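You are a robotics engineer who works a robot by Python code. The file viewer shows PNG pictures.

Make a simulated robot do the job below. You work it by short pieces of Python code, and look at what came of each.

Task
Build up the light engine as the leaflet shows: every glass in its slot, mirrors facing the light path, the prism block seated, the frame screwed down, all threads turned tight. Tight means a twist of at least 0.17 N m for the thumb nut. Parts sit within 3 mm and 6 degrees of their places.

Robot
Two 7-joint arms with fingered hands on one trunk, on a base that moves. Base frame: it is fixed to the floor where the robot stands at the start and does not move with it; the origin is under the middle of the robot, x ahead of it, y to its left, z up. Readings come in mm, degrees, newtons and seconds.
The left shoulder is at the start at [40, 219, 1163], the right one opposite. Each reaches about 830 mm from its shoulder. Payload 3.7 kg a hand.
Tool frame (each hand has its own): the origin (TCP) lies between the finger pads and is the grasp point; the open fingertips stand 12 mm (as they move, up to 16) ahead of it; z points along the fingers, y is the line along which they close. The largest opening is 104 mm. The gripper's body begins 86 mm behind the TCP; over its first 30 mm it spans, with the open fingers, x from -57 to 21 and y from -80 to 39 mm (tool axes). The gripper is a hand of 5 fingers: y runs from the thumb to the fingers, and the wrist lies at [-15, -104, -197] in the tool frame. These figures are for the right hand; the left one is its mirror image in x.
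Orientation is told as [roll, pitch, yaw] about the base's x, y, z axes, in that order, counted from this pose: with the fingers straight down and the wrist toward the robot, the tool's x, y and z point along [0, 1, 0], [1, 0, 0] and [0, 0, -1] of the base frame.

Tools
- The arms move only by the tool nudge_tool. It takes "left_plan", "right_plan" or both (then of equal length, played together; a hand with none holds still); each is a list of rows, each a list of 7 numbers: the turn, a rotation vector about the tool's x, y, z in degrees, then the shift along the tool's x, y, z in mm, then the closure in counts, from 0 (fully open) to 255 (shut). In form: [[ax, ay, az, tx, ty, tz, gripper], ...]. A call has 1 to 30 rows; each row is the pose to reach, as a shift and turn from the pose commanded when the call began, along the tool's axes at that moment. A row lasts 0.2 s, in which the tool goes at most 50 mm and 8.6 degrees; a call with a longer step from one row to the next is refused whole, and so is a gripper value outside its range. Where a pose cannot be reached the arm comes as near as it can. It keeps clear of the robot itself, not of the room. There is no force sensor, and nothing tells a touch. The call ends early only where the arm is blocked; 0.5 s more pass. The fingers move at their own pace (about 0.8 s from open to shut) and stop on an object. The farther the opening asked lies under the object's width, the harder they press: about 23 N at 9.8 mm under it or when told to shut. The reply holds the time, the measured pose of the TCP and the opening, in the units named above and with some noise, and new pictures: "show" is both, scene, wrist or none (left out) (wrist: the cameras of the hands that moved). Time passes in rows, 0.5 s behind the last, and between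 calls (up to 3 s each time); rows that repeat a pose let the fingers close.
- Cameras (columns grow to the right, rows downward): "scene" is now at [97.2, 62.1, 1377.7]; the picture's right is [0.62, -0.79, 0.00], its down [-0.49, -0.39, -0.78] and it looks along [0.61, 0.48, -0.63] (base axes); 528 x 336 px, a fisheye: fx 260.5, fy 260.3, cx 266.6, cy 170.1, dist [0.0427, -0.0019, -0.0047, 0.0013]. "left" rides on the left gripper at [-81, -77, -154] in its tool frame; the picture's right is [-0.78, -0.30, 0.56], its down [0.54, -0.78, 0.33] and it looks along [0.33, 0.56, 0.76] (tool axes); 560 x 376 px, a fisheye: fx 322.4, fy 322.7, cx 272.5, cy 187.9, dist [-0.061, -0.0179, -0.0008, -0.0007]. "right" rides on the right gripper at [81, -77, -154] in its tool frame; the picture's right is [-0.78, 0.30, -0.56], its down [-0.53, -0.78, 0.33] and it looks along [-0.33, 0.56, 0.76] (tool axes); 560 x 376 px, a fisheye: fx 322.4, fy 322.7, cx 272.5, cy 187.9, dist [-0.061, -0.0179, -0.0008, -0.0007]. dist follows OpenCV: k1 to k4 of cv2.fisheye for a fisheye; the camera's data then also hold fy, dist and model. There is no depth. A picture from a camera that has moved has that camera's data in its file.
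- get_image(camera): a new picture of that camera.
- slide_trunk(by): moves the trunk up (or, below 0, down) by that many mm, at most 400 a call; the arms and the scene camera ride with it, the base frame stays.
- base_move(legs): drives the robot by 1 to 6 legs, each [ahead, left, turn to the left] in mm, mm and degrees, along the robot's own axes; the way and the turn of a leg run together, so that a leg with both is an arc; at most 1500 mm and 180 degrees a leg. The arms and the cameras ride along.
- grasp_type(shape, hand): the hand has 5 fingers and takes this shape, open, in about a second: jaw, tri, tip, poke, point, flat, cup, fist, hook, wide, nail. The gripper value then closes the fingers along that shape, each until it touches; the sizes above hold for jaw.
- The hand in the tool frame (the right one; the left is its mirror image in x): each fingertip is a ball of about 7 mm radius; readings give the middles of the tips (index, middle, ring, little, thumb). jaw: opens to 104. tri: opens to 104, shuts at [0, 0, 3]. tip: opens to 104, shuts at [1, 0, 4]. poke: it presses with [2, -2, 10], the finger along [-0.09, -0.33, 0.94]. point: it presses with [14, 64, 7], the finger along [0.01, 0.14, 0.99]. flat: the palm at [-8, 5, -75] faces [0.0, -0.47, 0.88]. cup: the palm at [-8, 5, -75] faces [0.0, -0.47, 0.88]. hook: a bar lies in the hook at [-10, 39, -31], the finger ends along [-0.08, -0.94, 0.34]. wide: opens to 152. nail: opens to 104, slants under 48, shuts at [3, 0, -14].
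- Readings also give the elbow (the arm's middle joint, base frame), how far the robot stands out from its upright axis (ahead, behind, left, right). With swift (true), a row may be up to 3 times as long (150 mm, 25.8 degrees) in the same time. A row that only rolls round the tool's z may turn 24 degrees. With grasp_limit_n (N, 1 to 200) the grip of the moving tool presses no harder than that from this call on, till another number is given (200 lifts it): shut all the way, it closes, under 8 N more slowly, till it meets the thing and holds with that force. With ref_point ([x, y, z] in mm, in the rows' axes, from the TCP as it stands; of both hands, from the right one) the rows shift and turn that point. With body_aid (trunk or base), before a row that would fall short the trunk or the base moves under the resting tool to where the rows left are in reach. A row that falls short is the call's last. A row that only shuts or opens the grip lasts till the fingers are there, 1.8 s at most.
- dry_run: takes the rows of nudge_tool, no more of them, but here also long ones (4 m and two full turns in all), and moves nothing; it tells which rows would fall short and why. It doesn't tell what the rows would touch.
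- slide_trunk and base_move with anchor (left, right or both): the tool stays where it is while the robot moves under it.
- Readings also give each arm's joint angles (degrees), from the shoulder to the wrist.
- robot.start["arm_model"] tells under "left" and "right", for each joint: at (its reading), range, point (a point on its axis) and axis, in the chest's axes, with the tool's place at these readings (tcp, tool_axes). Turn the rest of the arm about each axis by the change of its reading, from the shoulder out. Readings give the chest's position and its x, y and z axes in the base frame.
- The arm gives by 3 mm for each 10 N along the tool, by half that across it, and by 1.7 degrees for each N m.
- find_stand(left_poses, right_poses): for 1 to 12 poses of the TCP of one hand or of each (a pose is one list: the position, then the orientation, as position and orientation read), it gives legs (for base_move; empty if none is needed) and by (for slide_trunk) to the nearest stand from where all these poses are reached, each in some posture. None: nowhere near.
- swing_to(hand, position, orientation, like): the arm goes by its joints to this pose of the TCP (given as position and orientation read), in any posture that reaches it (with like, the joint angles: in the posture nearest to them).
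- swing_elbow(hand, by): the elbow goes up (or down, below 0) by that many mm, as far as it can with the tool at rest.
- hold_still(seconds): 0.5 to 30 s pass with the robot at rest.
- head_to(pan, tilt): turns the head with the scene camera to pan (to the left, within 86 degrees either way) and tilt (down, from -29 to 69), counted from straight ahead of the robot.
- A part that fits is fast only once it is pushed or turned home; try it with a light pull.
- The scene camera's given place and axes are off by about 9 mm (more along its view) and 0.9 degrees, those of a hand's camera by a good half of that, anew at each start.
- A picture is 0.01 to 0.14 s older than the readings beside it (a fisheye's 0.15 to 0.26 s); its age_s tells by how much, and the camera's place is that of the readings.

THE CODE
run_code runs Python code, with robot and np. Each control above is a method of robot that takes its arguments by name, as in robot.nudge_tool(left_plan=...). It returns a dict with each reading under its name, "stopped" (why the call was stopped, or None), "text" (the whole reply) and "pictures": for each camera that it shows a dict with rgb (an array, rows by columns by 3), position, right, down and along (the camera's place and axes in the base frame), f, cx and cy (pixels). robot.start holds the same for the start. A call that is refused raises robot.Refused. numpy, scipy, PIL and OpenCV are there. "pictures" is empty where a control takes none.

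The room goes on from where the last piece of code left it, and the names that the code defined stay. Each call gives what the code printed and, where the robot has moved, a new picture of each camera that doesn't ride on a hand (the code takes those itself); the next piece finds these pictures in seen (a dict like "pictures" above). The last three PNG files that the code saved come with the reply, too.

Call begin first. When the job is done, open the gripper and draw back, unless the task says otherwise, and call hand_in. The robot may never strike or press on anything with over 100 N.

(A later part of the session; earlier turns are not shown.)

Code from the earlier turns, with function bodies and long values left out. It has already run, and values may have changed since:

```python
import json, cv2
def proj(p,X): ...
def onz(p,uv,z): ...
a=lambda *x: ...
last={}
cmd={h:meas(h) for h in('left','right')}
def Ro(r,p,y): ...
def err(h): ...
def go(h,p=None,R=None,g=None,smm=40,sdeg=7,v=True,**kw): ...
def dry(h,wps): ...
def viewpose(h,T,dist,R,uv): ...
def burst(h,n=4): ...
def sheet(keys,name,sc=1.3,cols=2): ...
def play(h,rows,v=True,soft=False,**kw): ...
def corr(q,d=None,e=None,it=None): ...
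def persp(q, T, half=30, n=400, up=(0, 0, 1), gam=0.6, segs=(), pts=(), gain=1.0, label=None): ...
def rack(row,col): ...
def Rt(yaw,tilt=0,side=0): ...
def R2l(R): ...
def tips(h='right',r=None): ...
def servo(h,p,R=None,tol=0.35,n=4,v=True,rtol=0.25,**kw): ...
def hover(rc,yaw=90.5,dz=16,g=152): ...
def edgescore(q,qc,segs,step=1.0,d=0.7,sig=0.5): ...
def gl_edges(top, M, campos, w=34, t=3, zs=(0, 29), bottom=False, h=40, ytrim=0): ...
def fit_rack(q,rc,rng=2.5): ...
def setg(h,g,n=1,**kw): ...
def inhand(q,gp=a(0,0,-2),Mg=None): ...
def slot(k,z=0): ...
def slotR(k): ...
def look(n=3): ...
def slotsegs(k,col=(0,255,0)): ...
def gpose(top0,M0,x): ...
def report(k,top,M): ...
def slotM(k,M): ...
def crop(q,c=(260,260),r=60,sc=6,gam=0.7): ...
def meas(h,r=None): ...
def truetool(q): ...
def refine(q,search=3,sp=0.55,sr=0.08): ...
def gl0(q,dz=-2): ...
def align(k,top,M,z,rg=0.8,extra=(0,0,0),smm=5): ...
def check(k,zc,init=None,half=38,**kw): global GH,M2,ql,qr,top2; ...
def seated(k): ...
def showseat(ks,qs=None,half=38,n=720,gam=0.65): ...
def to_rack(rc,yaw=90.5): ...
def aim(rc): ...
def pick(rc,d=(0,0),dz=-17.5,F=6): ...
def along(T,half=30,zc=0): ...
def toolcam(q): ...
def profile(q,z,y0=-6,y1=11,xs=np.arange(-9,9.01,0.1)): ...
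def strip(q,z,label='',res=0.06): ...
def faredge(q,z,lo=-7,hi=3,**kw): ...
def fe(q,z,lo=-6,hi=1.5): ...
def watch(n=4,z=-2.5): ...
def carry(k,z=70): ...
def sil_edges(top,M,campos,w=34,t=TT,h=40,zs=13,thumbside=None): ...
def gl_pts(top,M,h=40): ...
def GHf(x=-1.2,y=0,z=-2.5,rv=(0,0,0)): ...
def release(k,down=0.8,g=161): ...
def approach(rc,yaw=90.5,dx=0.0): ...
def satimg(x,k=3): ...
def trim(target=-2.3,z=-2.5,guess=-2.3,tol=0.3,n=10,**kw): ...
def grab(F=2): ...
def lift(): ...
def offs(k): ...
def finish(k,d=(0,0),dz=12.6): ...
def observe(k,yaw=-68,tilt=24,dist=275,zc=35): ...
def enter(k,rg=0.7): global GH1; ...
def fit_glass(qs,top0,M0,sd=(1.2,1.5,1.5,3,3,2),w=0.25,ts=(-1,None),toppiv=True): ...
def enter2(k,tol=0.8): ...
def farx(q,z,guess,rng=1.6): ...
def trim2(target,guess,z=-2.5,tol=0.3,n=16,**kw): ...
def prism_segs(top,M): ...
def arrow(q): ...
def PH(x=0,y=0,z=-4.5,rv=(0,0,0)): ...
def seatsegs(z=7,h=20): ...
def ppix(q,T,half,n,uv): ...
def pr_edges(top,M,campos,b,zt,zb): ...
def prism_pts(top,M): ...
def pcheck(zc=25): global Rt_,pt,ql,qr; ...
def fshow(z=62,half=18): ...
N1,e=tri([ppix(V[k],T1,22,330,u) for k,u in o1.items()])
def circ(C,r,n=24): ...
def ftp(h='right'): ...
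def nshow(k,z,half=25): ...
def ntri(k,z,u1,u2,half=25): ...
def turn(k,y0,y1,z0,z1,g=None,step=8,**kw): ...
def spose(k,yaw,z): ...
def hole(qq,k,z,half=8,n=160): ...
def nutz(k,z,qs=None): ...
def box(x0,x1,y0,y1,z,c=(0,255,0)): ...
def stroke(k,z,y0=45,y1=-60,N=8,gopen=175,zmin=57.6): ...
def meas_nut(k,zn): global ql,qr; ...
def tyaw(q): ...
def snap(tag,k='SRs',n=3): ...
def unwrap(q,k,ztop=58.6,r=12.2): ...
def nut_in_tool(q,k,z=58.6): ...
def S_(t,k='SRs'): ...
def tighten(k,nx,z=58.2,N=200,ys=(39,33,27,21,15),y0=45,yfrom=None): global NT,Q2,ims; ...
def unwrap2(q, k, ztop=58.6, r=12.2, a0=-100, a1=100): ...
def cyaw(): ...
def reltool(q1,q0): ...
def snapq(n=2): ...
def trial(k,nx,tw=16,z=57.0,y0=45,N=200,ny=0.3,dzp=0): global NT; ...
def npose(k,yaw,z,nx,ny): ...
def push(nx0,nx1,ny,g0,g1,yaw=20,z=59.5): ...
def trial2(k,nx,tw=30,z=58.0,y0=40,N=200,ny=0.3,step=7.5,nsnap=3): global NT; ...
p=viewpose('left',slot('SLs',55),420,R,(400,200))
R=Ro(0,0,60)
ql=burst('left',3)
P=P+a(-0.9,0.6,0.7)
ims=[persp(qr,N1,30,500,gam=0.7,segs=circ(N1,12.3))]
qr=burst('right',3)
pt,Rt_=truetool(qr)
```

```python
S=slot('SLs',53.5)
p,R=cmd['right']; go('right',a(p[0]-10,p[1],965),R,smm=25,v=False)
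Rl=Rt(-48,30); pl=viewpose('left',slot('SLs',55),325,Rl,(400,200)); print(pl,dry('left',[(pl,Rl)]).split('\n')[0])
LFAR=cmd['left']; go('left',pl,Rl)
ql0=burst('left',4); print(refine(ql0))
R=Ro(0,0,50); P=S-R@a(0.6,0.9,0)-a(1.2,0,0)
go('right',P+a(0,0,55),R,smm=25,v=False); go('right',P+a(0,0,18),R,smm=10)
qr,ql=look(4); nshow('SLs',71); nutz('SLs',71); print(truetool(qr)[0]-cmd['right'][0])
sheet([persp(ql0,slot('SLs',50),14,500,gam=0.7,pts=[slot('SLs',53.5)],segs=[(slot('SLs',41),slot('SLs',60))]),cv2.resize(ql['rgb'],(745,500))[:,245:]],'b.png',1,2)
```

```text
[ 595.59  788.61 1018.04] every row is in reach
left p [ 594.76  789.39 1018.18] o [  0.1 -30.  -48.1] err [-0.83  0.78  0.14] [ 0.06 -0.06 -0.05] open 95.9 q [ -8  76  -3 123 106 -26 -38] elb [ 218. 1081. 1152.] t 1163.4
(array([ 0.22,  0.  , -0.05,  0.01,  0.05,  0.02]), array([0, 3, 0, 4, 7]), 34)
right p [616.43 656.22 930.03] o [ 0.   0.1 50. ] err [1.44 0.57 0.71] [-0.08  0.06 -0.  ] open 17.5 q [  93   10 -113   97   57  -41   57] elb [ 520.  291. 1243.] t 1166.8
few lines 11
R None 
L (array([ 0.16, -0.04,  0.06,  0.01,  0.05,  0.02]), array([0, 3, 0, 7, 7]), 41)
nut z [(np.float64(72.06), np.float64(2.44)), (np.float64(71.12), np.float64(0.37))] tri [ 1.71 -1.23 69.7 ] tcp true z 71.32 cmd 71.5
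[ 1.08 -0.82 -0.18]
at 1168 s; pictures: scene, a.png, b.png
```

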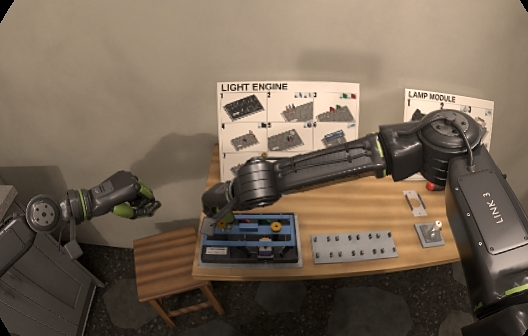

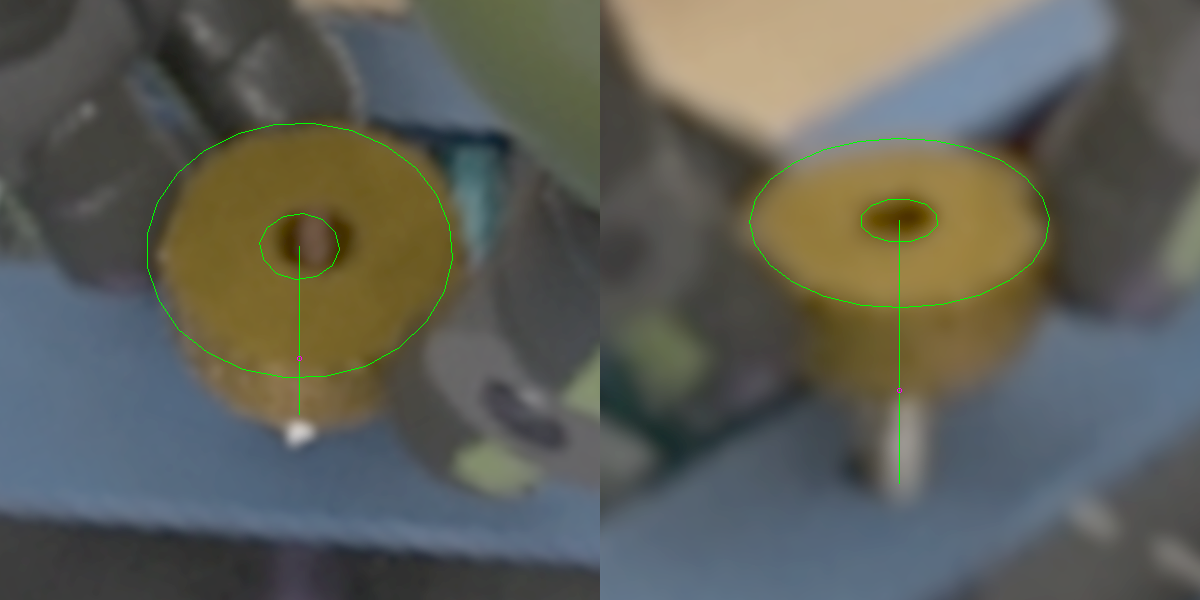

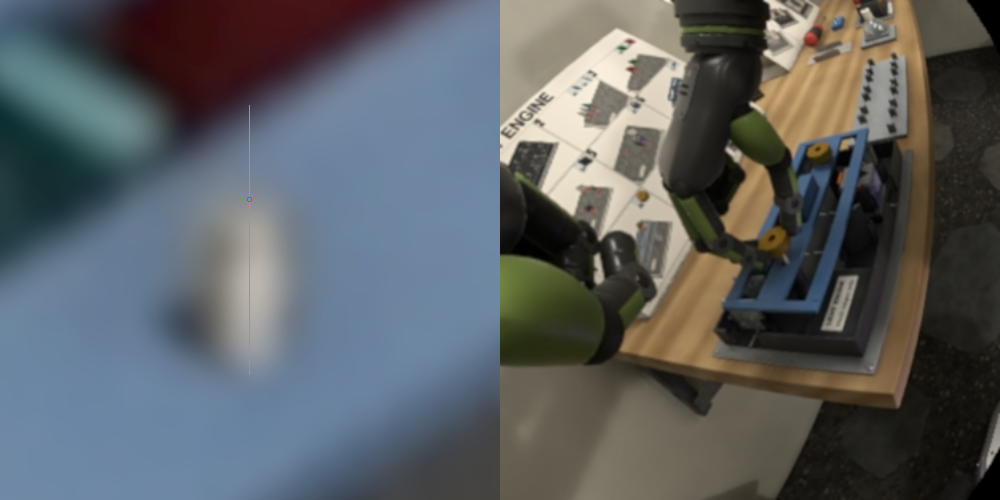

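```python
p,R=cmd['right']; go('right',p+a(-0.5,0.7,-2.5),R,smm=1.5)
qr,ql=look(3); nutz('SLs',68.5); print(truetool(qr)[0]-cmd['right'][0])
ims=[persp(qq,slot('SLs',60.5),25,500,gam=0.6,segs=circ(slot('SLs',68.5),12.3)+circ(slot('SLs',68.5),3.2,12)+[(slot('SLs',68.5),slot('SLs',43.5))]) for qq in(qr,ql)]
sheet(ims,'a.png',1,2)
```

```text
right p [617.12 656.09 927.23] o [-0.1  0.  50. ] err [ 2.63 -0.26  0.41] [-0.06 -0.08 -0.  ] open 17.7 q [  93   10 -113   97   57  -41   57] elb [ 521.  295. 1241.] t 1168.7
few lines 12
R None 
L (array([ 0.2 , -0.  , -0.03,  0.01,  0.05,  0.02]), array([0, 4, 0, 8, 8]), 41)
nut z [(np.float64(67.72), np.float64(0.82)), (np.float64(67.84), np.float64(0.64))] tri [ 0.9  -0.33 67.  ] tcp true z 67.57 cmd 69.0
[ 1.23 -0.88 -1.43]
at 1170 s; pictures: scene, a.png
```

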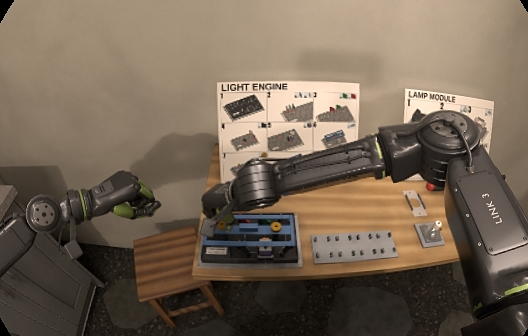

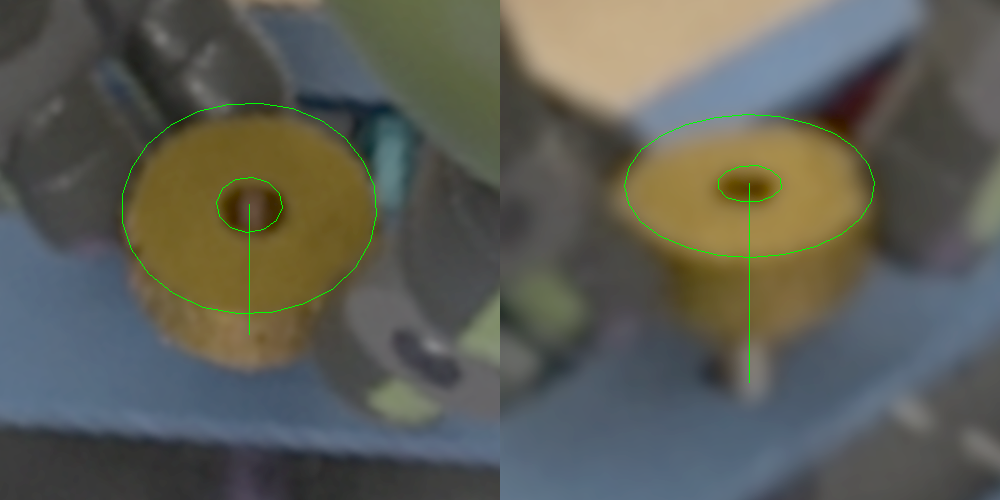

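```python
p,R=cmd['right']; go('right',p+a(-0.3,0,-4),R,smm=1)
qr,ql=look(3); nutz('SLs',64); print(truetool(qr)[0]-cmd['right'][0]); nshow('SLs',64); ftp()
```

```text
right p [616.93 655.62 922.83] o [-0.1  0.  50. ] err [ 2.74 -0.73  0.01] [-0.06 -0.08 -0.  ] open 17.7 q [  92   10 -113   97   56  -41   57] elb [ 523.  294. 1237.] t 1171.0
few lines 11
R None 
L (array([ 0.16, -0.04,  0.03,  0.01,  0.05,  0.02]), array([0, 4, 0, 7, 7]), 42)
nut z [(np.float64(63.9), np.float64(0.28)), (np.float64(63.96), np.float64(0.46))] tri [ 0.52 -0.08 63.51] tcp true z 64.66 cmd 65.0
[ 0.87 -0.6  -0.34]
17.7 [[8.3, 16.6, 3.9], [-9.8, 14.8, 3.5], [-25.9, -4.2, -66.2], [-36.6, -6.6, -69.9], [-0.2, -16.4, 3.5]]
at 1172 s; pictures: scene, a.png
```

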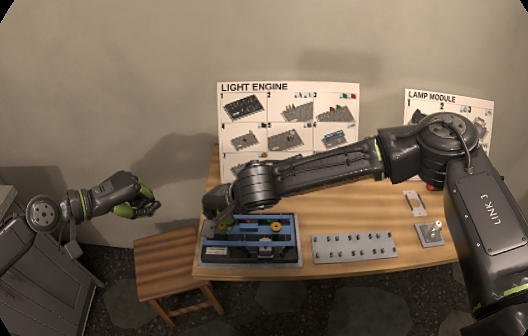

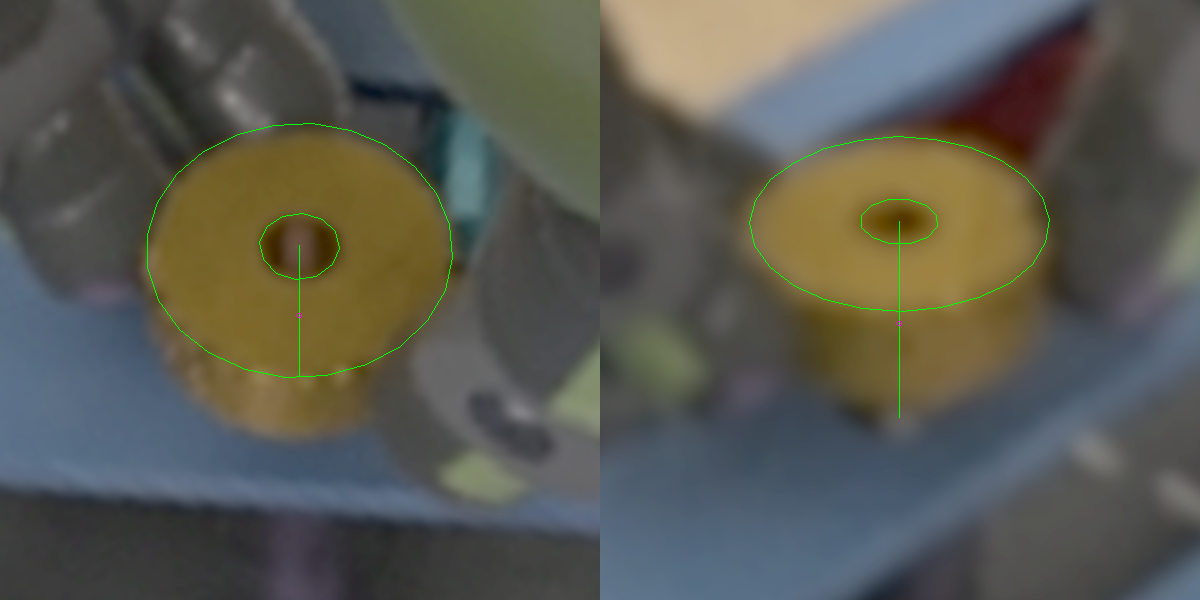

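```python
Rl=Rt(-50,32); pl=viewpose('left',slot('SLs',55),400,Rl,(400,200)); print(pl,dry('left',[(pl,Rl)]).split('\n')[0])
go('left',pl,Rl,smm=25)
p,R=cmd['right']; go('right',p+a(0,0,-3),R,smm=1)
qr,ql=look(3); nutz('SLs',62.6); print(truetool(qr)[0]-cmd['right'][0], nut_in_tool(qr,'SLs',62.6)); nshow('SLs',62.6); ftp()
print(spose('SLs',50,62)[0],cmd['right'][0])
```

```text
[ 557.57  836.95 1058.57] every row is in reach
left p [ 557.53  838.25 1057.88] o [  0.3 -32.  -50.3] err [-0.04  1.3  -0.68] [ 0.16 -0.2  -0.14] open 95.9 q [-31  66  34 123 117 -45 -48] elb [ 161. 1063. 1120.] t 1173.1
right p [616.8  655.44 921.43] o [-0.1  0.  50. ] err [ 2.61 -0.91  1.61] [-0.06 -0.08 -0.  ] open 17.5 q [  92   10 -113   97   56  -41   57] elb [ 523.  293. 1234.] t 1173.8
few lines 12
R None 
L (array([ 0.14,  0.3 ,  0.26, -0.08,  0.06,  0.04]), array([0, 3, 0, 4, 6]), 36)
nut z [(np.float64(65.26), np.float64(0.12)), (np.float64(62.4), np.float64(0.24))] tri [ 1.14 -0.07 62.4 ] tcp true z 62.9 cmd 62.0
[ 2.91 -0.23  0.9 ] [0.6 0.1 0.3]
17.9 [[8.4, 16.1, 1.9], [-8.2, 15.1, 4.1], [-25.9, -4.2, -66.2], [-36.6, -6.6, -69.9], [-0.2, -16.4, 3.5]]
[613.59 657.78 919.81] [614.19 656.35 919.81]
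at 1175 s; pictures: scene, a.png
```

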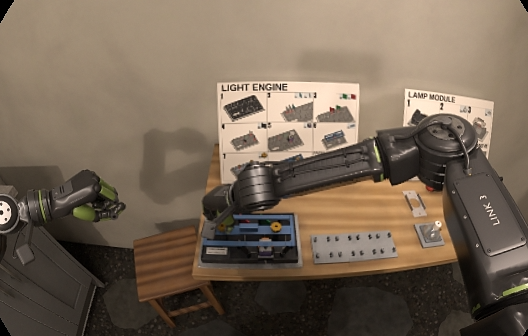

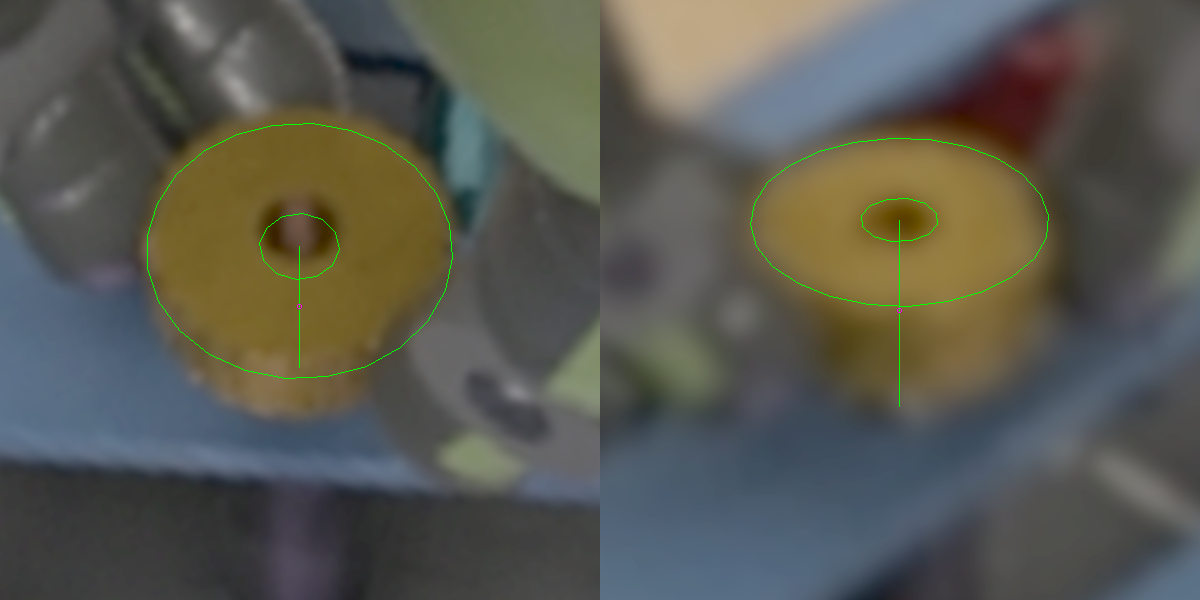

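```python
TOFF=a(1.8,-0.5,0); NT=a(0.3,0.3,0)
turn('SLs',50,-40,62,61.8); ftp()
qr=burst('right',2); print(refine(qr)); print(truetool(qr)[0]-cmd['right'][0], nut_in_tool(qr,'SLs',62.3))
ql=burst('left',2); sheet([qr['rgb'],ql['rgb']],'b.png',1.5,1)
setg('right',175,1); NT=a(-0.5,0.3,0); turn('SLs',-40,50,63.5,63.5,v=False)
zs,X=meas_nut('SLs',62.2); zn=62.2; histL=[zs]
```

```text
right p [615.36 655.9  919.33] o [ -0.3   0.1 -40. ] err [ 1.27 -1.29 -0.29] [-0.17  0.27  0.  ] open 17.8 q [  73  -12  -93   76   44 -109  124] elb [ 498.  417. 1145.] t 1177.6
17.8 [[8.4, 16.1, 1.9], [-8.2, 15.1, 4.1], [-25.9, -4.2, -66.2], [-36.6, -6.6, -69.9], [-0.2, -16.4, 3.5]]
(array([-0.37,  0.23, -0.43,  0.01,  0.05, -0.01]), array([ 0, 13,  2,  0,  4]), 83)
[ 1.58 -0.33  0.13] [ 0.5  1.  -0.4]
open 33.1 [ 9.3 23.8  3.9] [  0.2 -24.9   2.5] [ 0.64 -0.87 -0.89]
few lines 13
nut z [(np.float64(63.36), np.float64(0.16)), (np.float64(62.2), np.float64(0.15))] tri [ 0.58 -0.09 62.08] tcp true z 62.06 cmd 63.5
at 1184 s; pictures: scene, b.png
```

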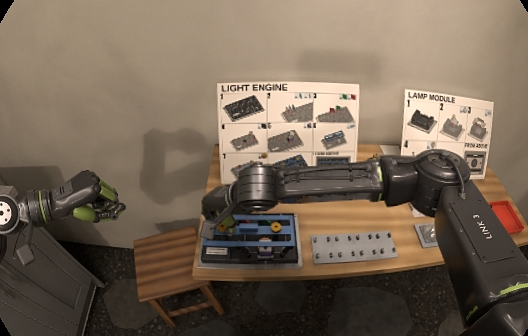

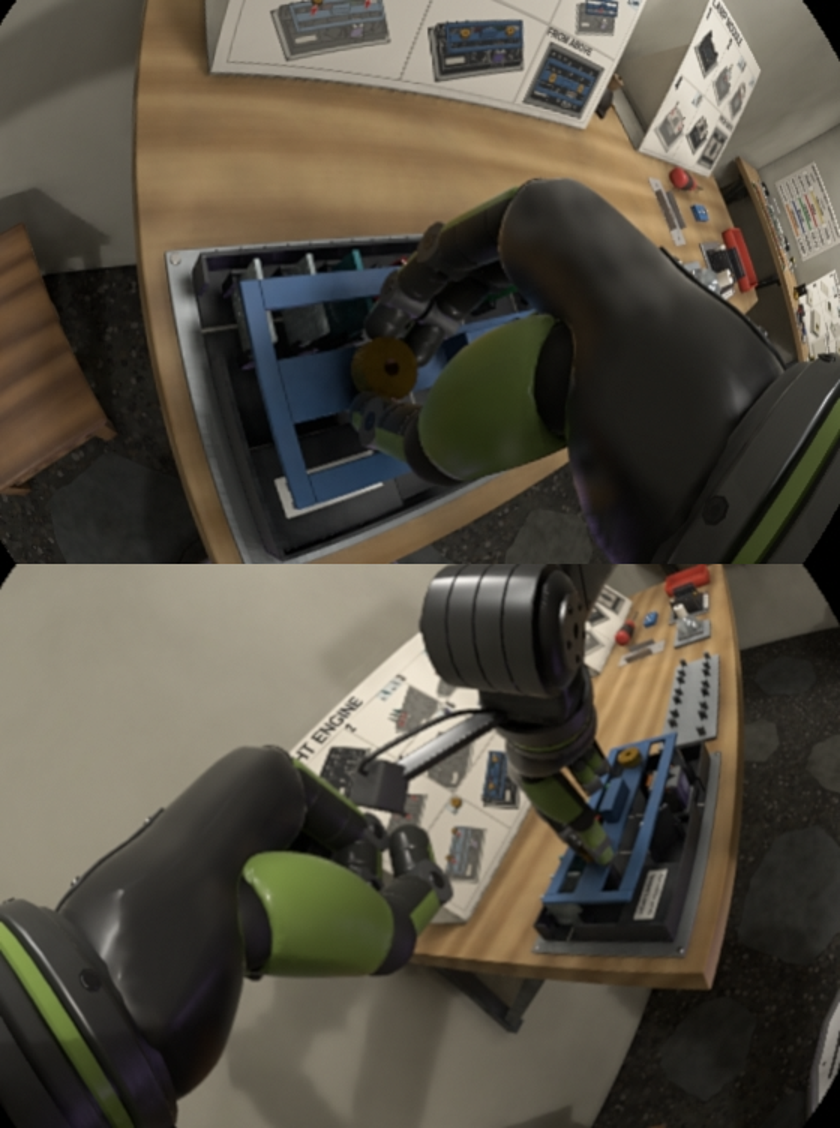

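```python
for i in range(8):
    stroke('SLs',zn+0.3,y0=55 if i else 50,y1=-38,zmin=58.6) if i==0 else stroke('SLs',zn+0.3,y0=50,y1=-38,zmin=58.6)  if False else None
    break
```

```text
open 17.7 18.2 dx [0.8 0.  0. ] err [ 1.3 -0.3  0.5] [-0.1  0.2  0. ]
at 1192 s; pictures: scene
```

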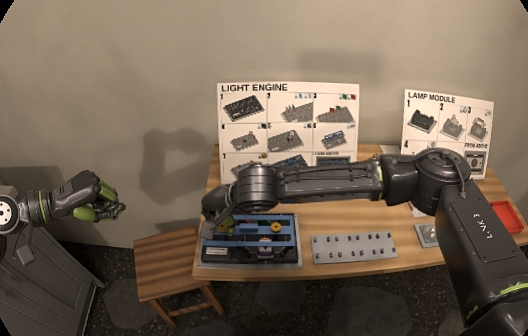

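```python
def meas_nutL(k,zn):
    global ql
    ql=burst('left',3); refine(ql); c=hole(ql,k,zn)
    zz=np.arange(zn-6,zn+6,0.02); P=slot(k,0)+zz[:,None]*a(0,0,1); e=np.linalg.norm(proj(c[0],P)-c[1],axis=1)
    z=zz[e.argmin()]; print('nut z',round(z,2),round(e.min(),2)); return z
for i in range(7):
    z=meas_nutL('SLs',zn); zn=float(np.clip(z,zn-0.6,zn))
    stroke('SLs',zn+0.3,y0=50,y1=-38,zmin=58.6)
zs,X=meas_nut('SLs',zn); nshow('SLs',zn)
```

```text
nut z 61.86 0.12
open 14.9 15.0 dx [ 1.2 -0.8  0. ] err [ 2.  -0.8  0.3] [ 0.08 -0.06  0.  ]
nut z 61.72 0.12
open 18.7 17.7 dx [ 0.2  1.3 -0.8] err [ 2.  -0.3 -1.3] [0.12 0.16 0.  ]
nut z 61.44 0.22
open 19.1 19.1 dx [-0.4  0.  -0.7] err [-0.5 -0.4  0.1] [-0.1  0.2  0. ]
nut z 61.24 0.2
open 19.4 18.8 dx [-1.1 -0.9  0.4] err [ 0.8 -0.2  0.7] [0.04 0.22 0.1 ]
nut z 61.02 0.18
open 18.6 18.4 dx [-0.4  0.2  0. ] err [1.2 0.3 0.3] [-0.02  0.14  0.  ]
nut z 60.7 0.34
open 18.0 18.4 dx [ 0.  -1.1  0. ] err [ 0.7 -0.2  0.7] [ 0.06  0.08 -0.1 ]
nut z 60.54 0.21
open 20.5 19.2 dx [ 0.  -0.4  0. ] err [ 1.  -0.4  1. ] [0.04 0.22 0.2 ]
few lines 12
nut z [(np.float64(64.02), np.float64(0.72)), (np.float64(60.22), np.float64(0.21))] tri [ 1.03  0.33 60.72] tcp true z 62.79 cmd 62.34
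at 1256 s; pictures: scene, a.png
```

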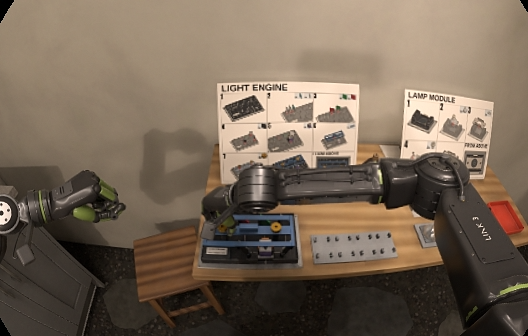

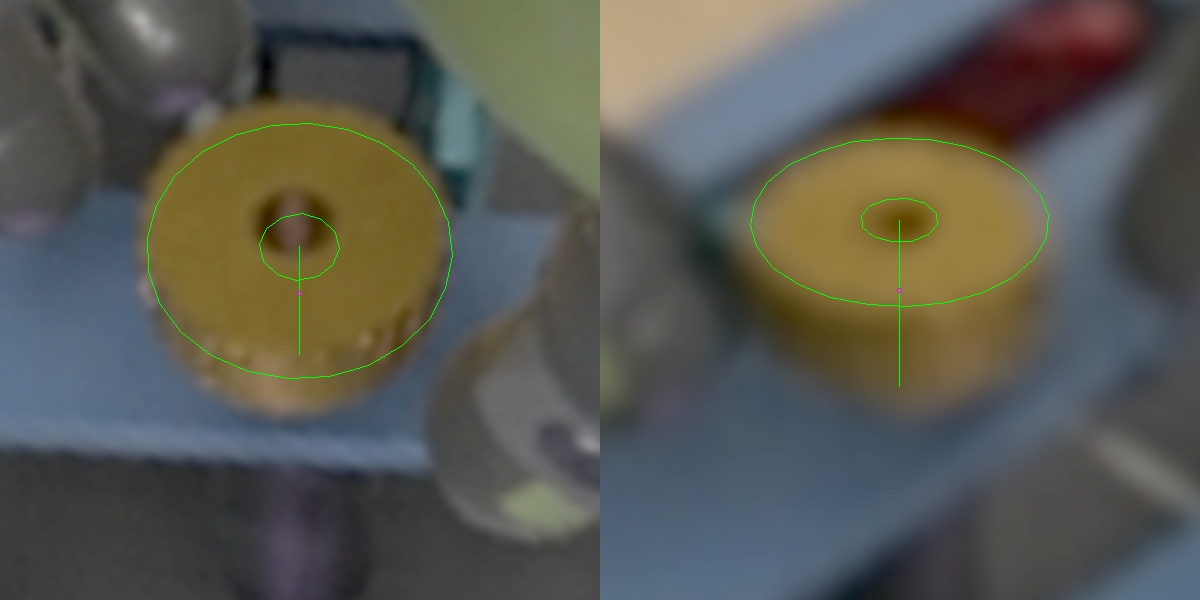

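```python
zn=60.22; Z=[zn]
for i in range(11):
    stroke('SLs',zn+0.3,y0=50,y1=-38,zmin=58.6)
    z=meas_nutL('SLs',zn); Z.append(z); zn=float(np.clip(z,zn-0.6,zn))
    if len(Z)>3 and Z[-3]-Z[-1]<0.12: break
zs,X=meas_nut('SLs',zn); nshow('SLs',zn); meas_nutL('SRs',58.6)
```

```text
open 18.6 17.7 dx [ 0.  -0.6  0. ] err [1.2 0.  1. ] [-0.33  0.39  0.1 ]
nut z 60.02 0.22
open 18.6 17.8 dx [ 0.  -1.2 -0.4] err [ 0.9 -0.8  1. ] [-0.08  0.06  0.  ]
nut z 59.8 0.24
open 16.3 15.5 dx [-0.1  0.2  0. ] err [1.5 0.1 0.9] [0.04 0.22 0.1 ]
nut z 59.58 0.2
open 17.4 17.5 dx [-0.3 -0.1  0. ] err [ 2.4 -2.2 -0.2] [-0.24  0.18  0.2 ]
nut z 59.32 0.16
open 19.7 19.7 dx [-0.2 -1.6  0. ] err [ 1.2 -1.7 -0.2] [-0.1  0.2 -0.2]
nut z 59.12 0.28
open 18.4 17.6 dx [-0.2  0.   0. ] err [0.2 0.4 0.5] [0.14 0.02 0.1 ]
nut z 58.98 0.03
open 17.7 18.0 dx [-0.7  0.   0. ] err [ 2.  -0.3  1.3] [-0.33  0.39 -0.3 ]
nut z 58.76 0.08
open 19.9 19.2 dx [-0.7  0.   0. ] err [1.7 0.2 1.9] [-0.14 -0.02 -0.1 ]
nut z 58.64 0.17
open 17.5 16.8 dx [ 0.6 -1.9  0.6] err [ 1.  -0.4  1.1] [-0.34 -0.11 -0.  ]
nut z 58.64 0.09
few lines 13
nut z [(np.float64(60.1), np.float64(1.07)), (np.float64(58.54), np.float64(0.08))] tri [ 0.07  0.56 59.16] tcp true z 61.81 cmd 60.6
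nut z 58.92 0.22
at 1340 s; pictures: scene, a.png
```

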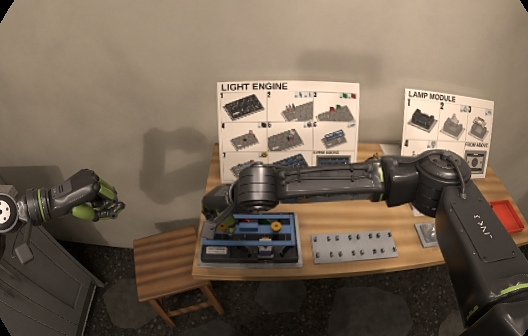

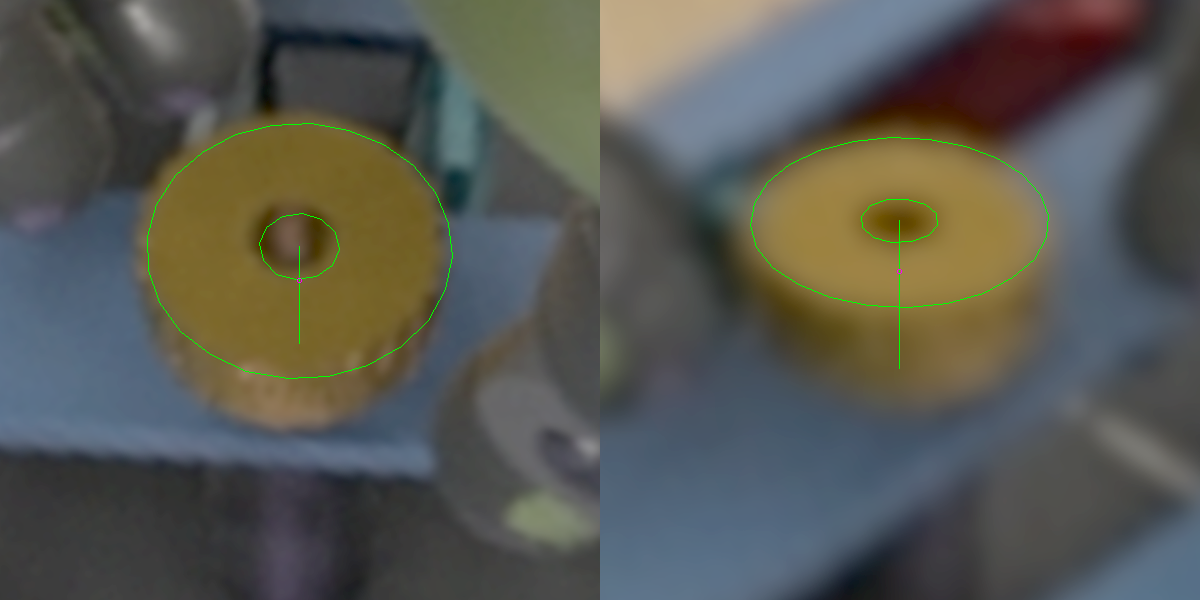

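```python
def knurl(k,back=True,n=5,tag=''):
    p0,R0=cmd['right']; y=40; R=Ro(0,0,y); C=slot(k,58.6)
    go('right',a(p0[0],p0[1],max(p0[2],C[2]+30)),R0,smm=8,v=False)
    P=C+a(0,0,196)-R@a(81,-77,-154)
    go('right',P,R,smm=30,v=False); q=burst('right',n); refine(q)
    h=hole(q,k,58.6); Cn=onz(h[0],h[1],C[2]); qc=corr(q)
    az=np.radians(np.arange(0,360,0.5)); rr=np.arange(11.3,12.9,0.1)
    Pp=Cn+np.stack([np.outer(rr,np.cos(az)),np.outer(rr,np.sin(az)),0*np.outer(rr,az)],-1)
    uv=proj(qc,Pp).astype(np.float32); u=cv2.remap(q['rgb'].astype(np.float32),uv[...,0],uv[...,1],cv2.INTER_LANCZOS4)
    g=(u[...,0]+u[...,1]-u[...,2]).mean(0)
    sp={m:(g*np.exp(-1j*m*az)).mean() for m in range(14,44)}
    top=sorted(sp,key=lambda m:-abs(sp[m]))[:3]
    print(tag,k,'harm',[(m,round(abs(sp[m]),2),round(float(np.degrees(-np.angle(sp[m]))/m%(360/m)),2)) for m in top])
    if back: go('right',a(C[0],C[1],C[2]+30),R,smm=30,v=False)
    return q,persp(q,Cn,16,400,up=(1,0,0),gam=0.9,label=tag)
q,im=knurl('SLs',tag='8N'); KI=[im]; sheet([im],'a.png',1.5,1); sheet([q['rgb']],'b.png',1.5,1)
```

```text
8N SLs harm [(24, np.float64(11.29), 14.95), (23, np.float64(2.19), 9.11), (25, np.float64(1.65), 9.8)]
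at 1344 s; pictures: scene, a.png, b.png
```

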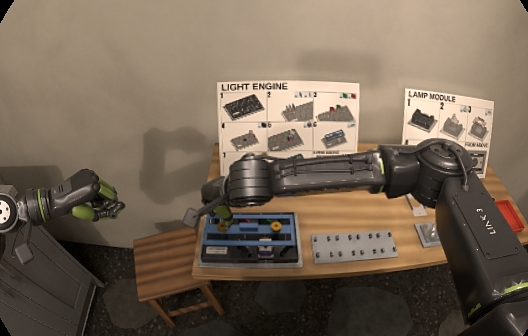

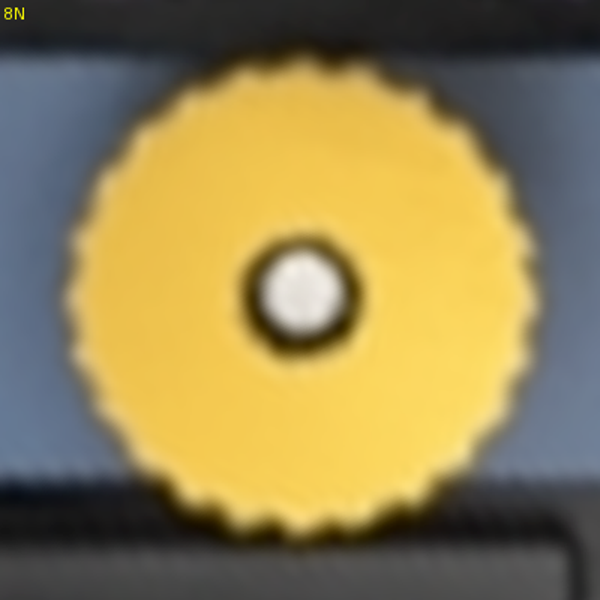

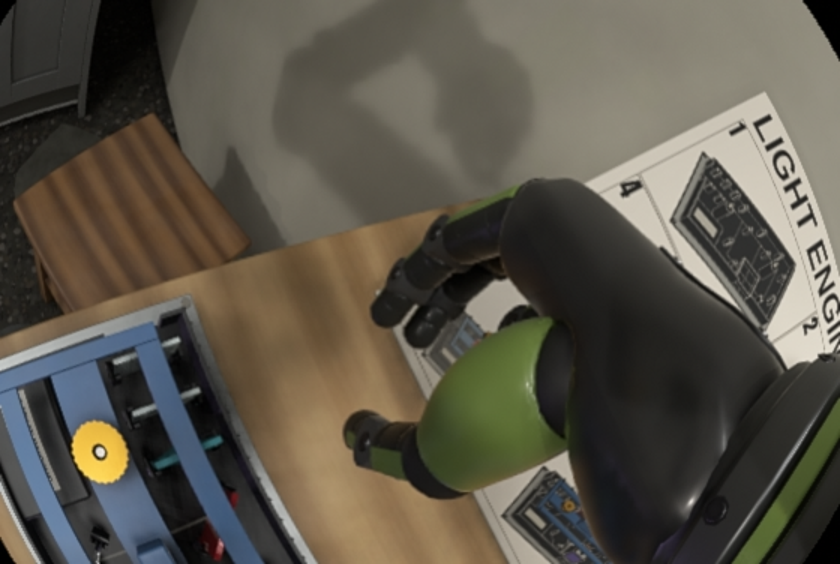

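```python
for N_ in(8,8,11):
    trial2('SLs',-1.3,tw=28,z=58.3,y0=40,N=N_,step=7,nsnap=2)
    q,im=knurl('SLs',tag='%dN'%N_); KI.append(im)
sheet(KI,'a.png',1,4)
```

```text
dp [-0.47  0.24  0.41] lag -0.16 pure -0.13
  dp [-1.33 -0.02  0.39] lag -0.18 pure -0.11
nx -1.3 nut [-0.3  0.7  0.5] open 17.3 [[8.4, 16.3, 4.1], [-9.9, 15.2, 3.6], [-2.4, -16.1, 2.5]]
8N SLs harm [(24, np.float64(9.22), 14.54), (25, np.float64(1.76), 8.86), (26, np.float64(1.17), 13.13)]
  dp [ 0.95  0.21 -0.5 ] lag 0.46 pure 0.41
  dp [ 0.02 -0.18 -0.06] lag 0.18 pure 0.18
nx -1.3 nut [-1.7  0.8 -0.7] open 17.0 [[9.1, 15.2, 3.9], [-9.2, 15.8, 4.9], [0.2, -17.1, 3.1]]
8N SLs harm [(24, np.float64(10.18), 14.01), (25, np.float64(1.55), 9.99), (23, np.float64(1.45), 8.67)]
  dp [ 1.   -0.33  0.65] lag 0.26 pure 0.21
  dp [ 0.33 -0.28  0.73] lag 0.22 pure 0.2
nx -1.3 nut [-1.9  1.2 -0.6] open 17.9 [[9.8, 14.0, 3.3], [-8.1, 15.8, 3.8], [-1.8, -16.7, 2.7]]
11N SLs harm [(24, np.float64(9.89), 10.57), (23, np.float64(2.07), 5.38), (25, np.float64(2.01), 7.05)]
at 1381 s; pictures: scene, a.png
```

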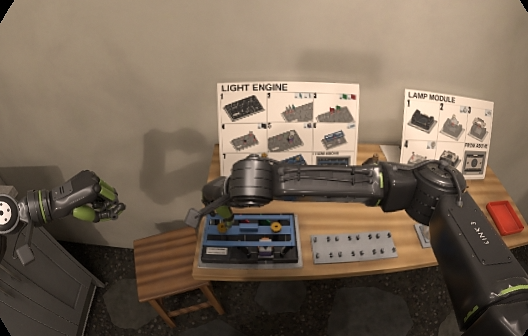

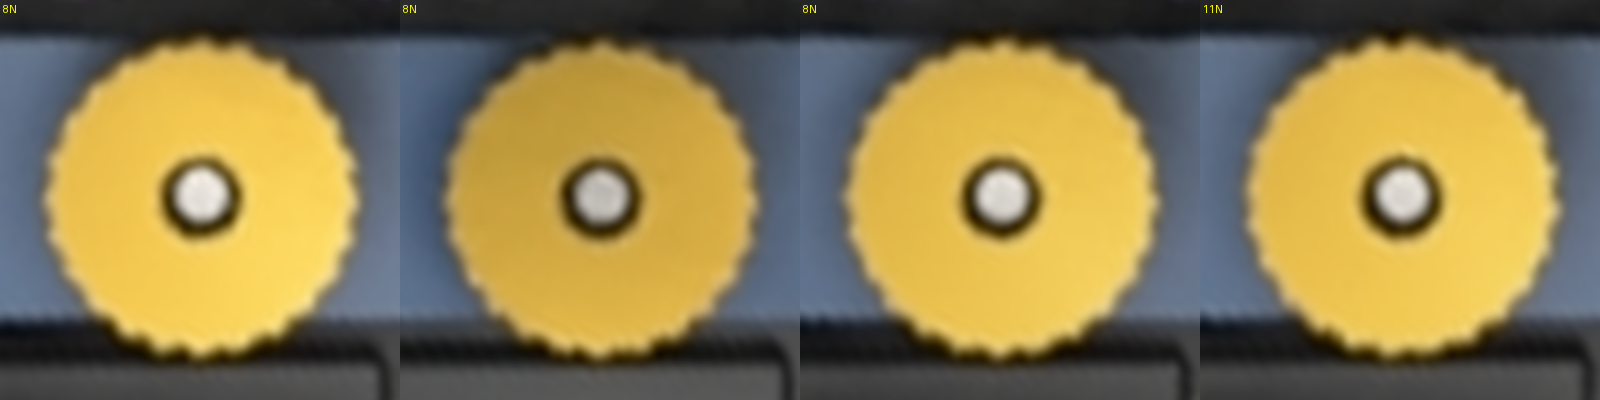

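```python
KI=[]; TI=[]
for N_ in(14,17,20,200):
    TI.append(trial2('SLs',-1.3,tw=28,z=58.3,y0=40,N=N_,step=7,nsnap=2))
    q,im=knurl('SLs',tag='%dN'%N_); KI.append(im)
sheet(KI+TI,'a.png',1,4)
```

```text
dp [-0.44  0.8   1.25] lag 0.03 pure 0.05
  dp [-0.1   0.36  0.57] lag 0.28 pure 0.28
nx -1.3 nut [-1.8  0.6 -0.7] open 18.3 [[9.3, 13.8, 3.1], [-9.0, 14.8, 4.0], [-1.5, -17.6, 1.7]]
14N SLs harm [(24, np.float64(10.49), 7.57), (26, np.float64(1.57), 6.3), (25, np.float64(1.46), 3.93)]
  dp [ 0.33 -0.52  0.06] lag 0.05 pure 0.03
  dp [0.19 0.02 0.37] lag 0.08 pure 0.07
nx -1.3 nut [-2.   0.8 -1.1] open 17.2 [[8.2, 14.3, 4.0], [-8.8, 14.6, 2.9], [-2.3, -15.8, 2.2]]
17N SLs harm [(24, np.float64(9.2), 6.23), (23, np.float64(2.16), 1.83), (25, np.float64(1.94), 1.27)]
  dp [0.1  0.23 1.16] lag 0.1 pure 0.09
  dp [-0.37  0.14  1.2 ] lag 0.1 pure 0.12
nx -1.3 nut [-1.7  1.1 -0.9] open 16.1 [[9.9, 13.5, 3.7], [-9.7, 14.8, 2.6], [-1.5, -15.8, 2.2]]
20N SLs harm [(24, np.float64(9.32), 5.8), (23, np.float64(1.65), 0.11), (25, np.float64(1.63), 0.14)]
  dp [0.11 0.3  1.67] lag -0.1 pure -0.1
  dp [ 1.01 -0.18  0.46] lag -0.09 pure -0.14
nx -1.3 nut [-1.9  1.  -0.9] open 16.0 [[8.4, 13.5, 4.6], [-9.7, 15.1, 2.5], [-4.0, -15.6, 2.2]]
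200N SLs harm [(24, np.float64(10.75), 5.46), (23, np.float64(2.45), 0.15), (25, np.float64(2.06), 1.21)]
at 1431 s; pictures: scene, a.png
```

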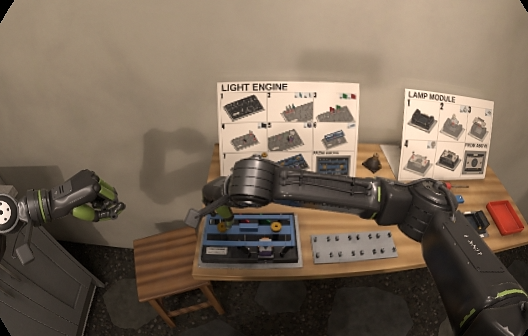

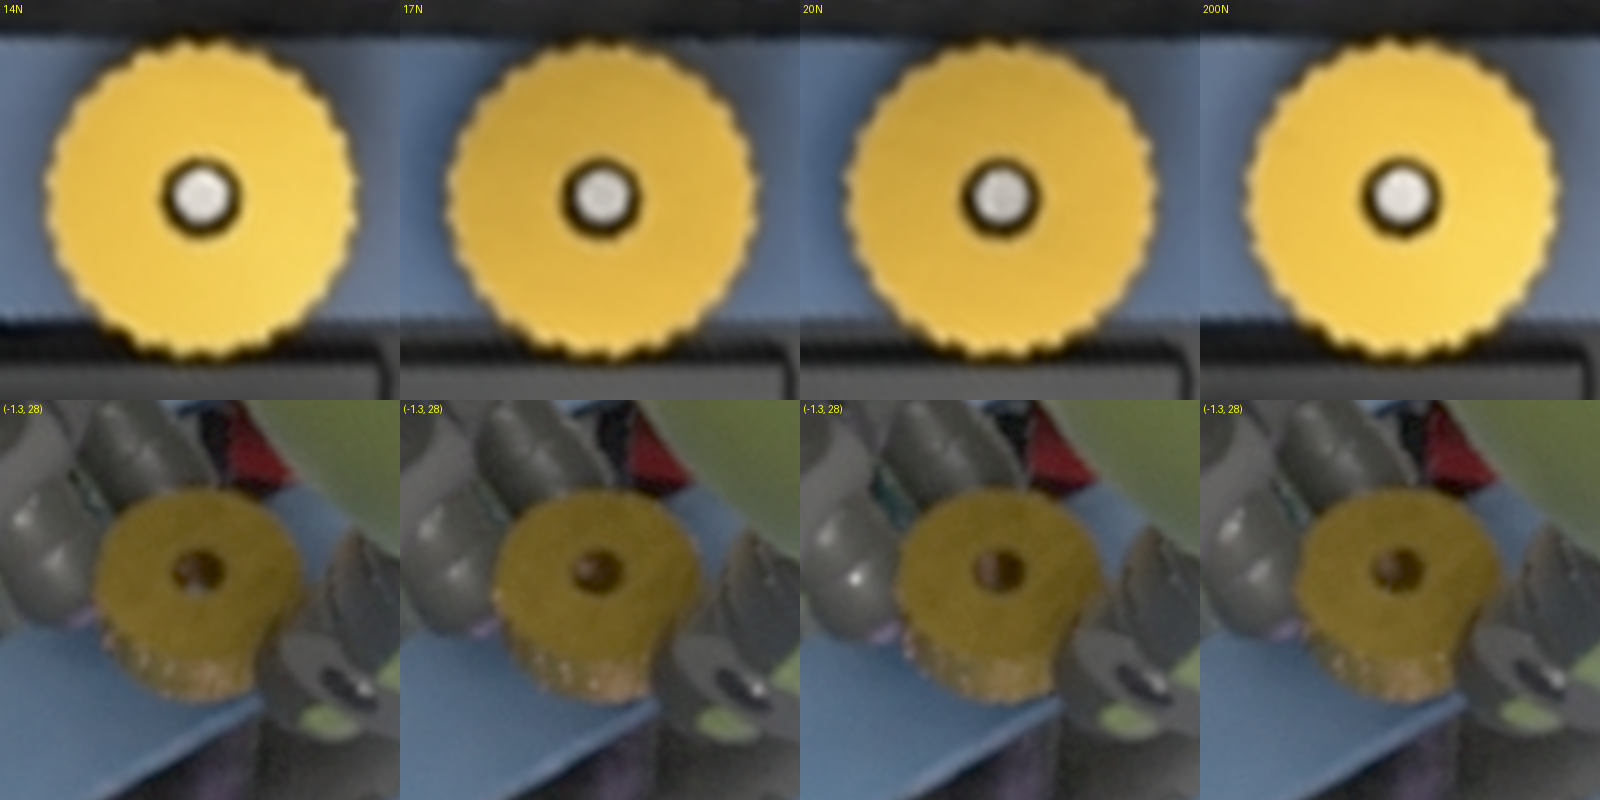

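```python
KI=[]; TI=[]
def trial3(k,nx=-1.3,dy=0,dx=0,dz=0,tw=28,z=58.3,y0=40,N=200,step=7,ny=0.3,gopen=175):
    global NT
    NT=a(nx,ny,0)
    go('right',*spose(k,y0,z+5),smm=8,v=False); go('right',*spose(k,y0,z),smm=1.5,v=False)
    p,R=cmd['right']; play('right',[(p,R,255)],v=False,grasp_limit_n=N)
    NT=a(nx+dx,ny+dy,0)
    if dx or dy or dz: go('right',*spose(k,y0,z+dz),smm=1.5,v=False)
    turn(k,y0,y0-tw,z+dz,z+dz,step=step,v=False)
    q1=snapq(); f=np.array(last['right_fingertips'])[[0,1,4]]; o=last['right_opening']; e=err('right')
    print('load: dp',((truetool(q1)[0]-cmd['right'][0]-TOFF)@cmd['right'][1]).round(1),'lag',round(tyaw(q1)-cyaw(),2),'nut',nut_in_tool(q1,k),'open',o,f.round(1).tolist())
    NT=a(nx,ny,0)
    if dx or dy or dz: go('right',*spose(k,y0-tw,z),smm=2,v=False)
    p,R=cmd['right']; play('right',[(p,R,gopen)],v=False)
    TI.append(persp(q1,slot(k,53),24,400,gam=0.6,label=str((dx,dy,dz))))
    q,im=knurl(k,tag=str((dx,dy,dz))); KI.append(im)
trial3('SLs',dy=4); trial3('SLs',dy=-4)
sheet(KI+TI,'a.png',1,4)
```

```text
load: dp [0.1 1.6 0.4] lag 0.21 nut [-1.6  3.  -0.7] open 15.5 [[10.4, 14.8, 4.8], [-7.3, 17.1, 3.3], [-3.1, -14.3, 2.1]]
(0, 4, 0) SLs harm [(24, np.float64(9.65), 2.54), (15, np.float64(1.33), 6.97), (21, np.float64(1.17), 13.91)]
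load: dp [-1.1 -2.9  0.3] lag 0.47 nut [-0.4 -0.5 -0.6] open 15.4 [[8.8, 12.5, 2.6], [-8.8, 12.5, 2.7], [-2.1, -17.3, 3.4]]
(0, -4, 0) SLs harm [(24, np.float64(10.75), 2.25), (25, np.float64(1.93), 13.57), (23, np.float64(1.76), 12.56)]
at 1457 s; pictures: scene, a.png
```

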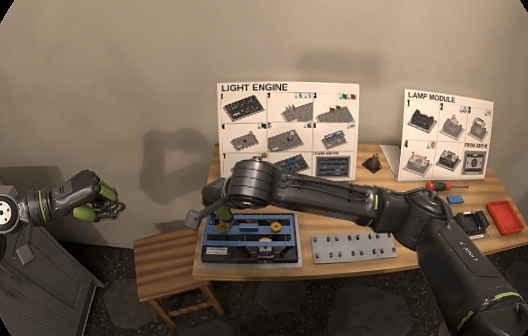

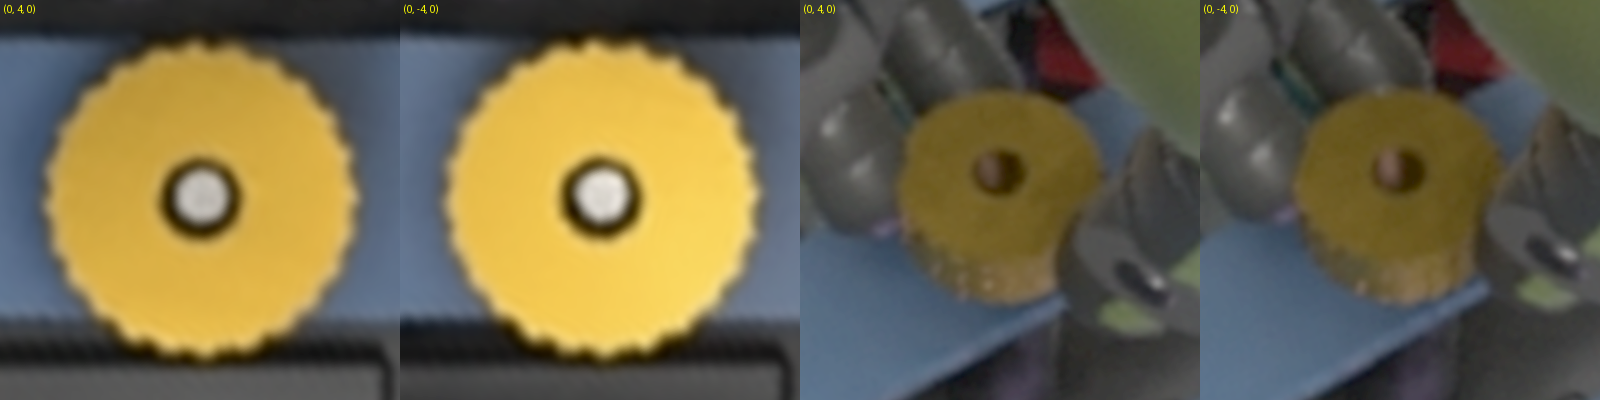

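```python
KI=[]; TI=[]
trial3('SLs',dy=7); trial3('SLs',dy=-7)
sheet(KI+TI,'a.png',1,4)
```

```text
load: dp [ 3.1  2.3 -0.9] lag 0.52 nut [-4.7  5.3  0.6] open 14.6 [[9.6, 13.2, 4.2], [-8.8, 18.7, 5.2], [1.4, -12.5, 1.3]]
(0, 7, 0) SLs harm [(24, np.float64(10.45), 11.29), (23, np.float64(2.12), 6.57), (25, np.float64(2.04), 7.53)]
load: dp [ 2.2 -5.3 -0.8] lag 0.47 nut [-3.6 -1.1  0.5] open 14.4 [[8.9, 11.1, 2.8], [-9.1, 14.4, 2.9], [-5.5, -17.0, 1.9]]
(0, -7, 0) SLs harm [(24, np.float64(10.85), 5.25), (23, np.float64(2.08), 0.2), (25, np.float64(1.45), 2.39)]
at 1485 s; pictures: scene, a.png
```

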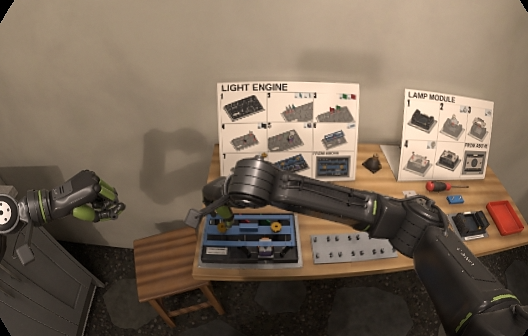

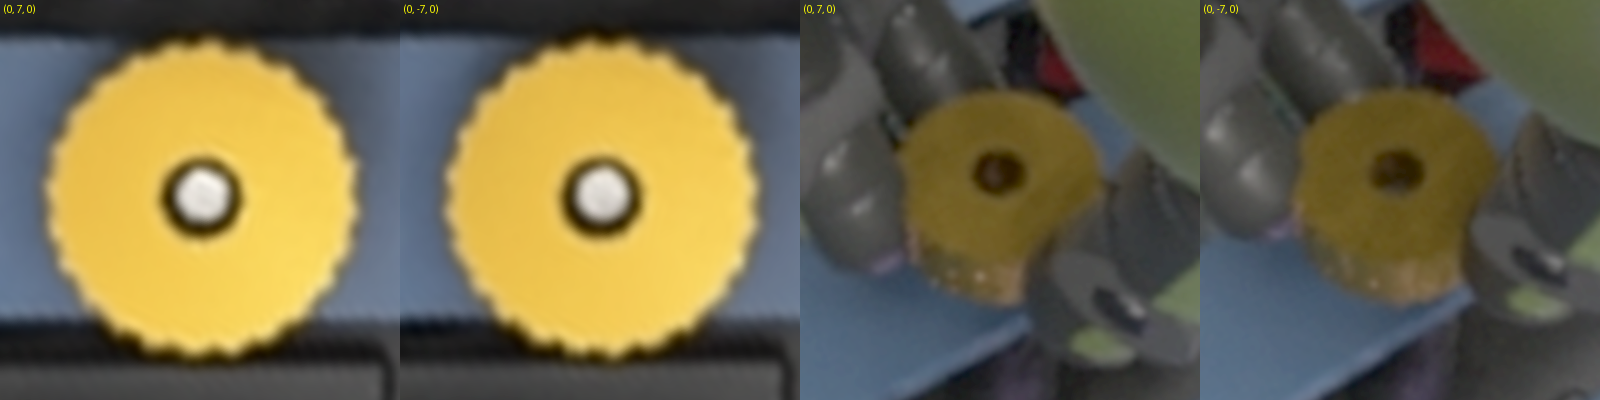

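```python
KI=[]; TI=[]
trial3('SLs')
p,R=cmd['right']; go('right',slot('SRs',58.6)+a(0,0,40),Ro(0,0,40),smm=25,v=False)
TOFF=a(1.3,-0.1,0)
q,im=knurl('SRs',tag='R0'); KI.append(im)
sheet(KI+TI,'a.png',1,4)
```

```text
load: dp [ 3.7 -1.2 -1.1] lag 0.37 nut [-5.2  1.8  0.7] open 13.7 [[9.1, 11.2, 3.7], [-10.4, 16.5, 3.2], [-2.5, -14.4, 2.9]]
(0, 0, 0) SLs harm [(24, np.float64(9.92), 1.92), (25, np.float64(2.06), 12.58), (23, np.float64(1.69), 11.35)]
R0 SRs harm [(24, np.float64(9.51), 12.61), (23, np.float64(2.85), 10.19), (25, np.float64(2.11), 9.05)]
at 1502 s; pictures: scene, a.png
```

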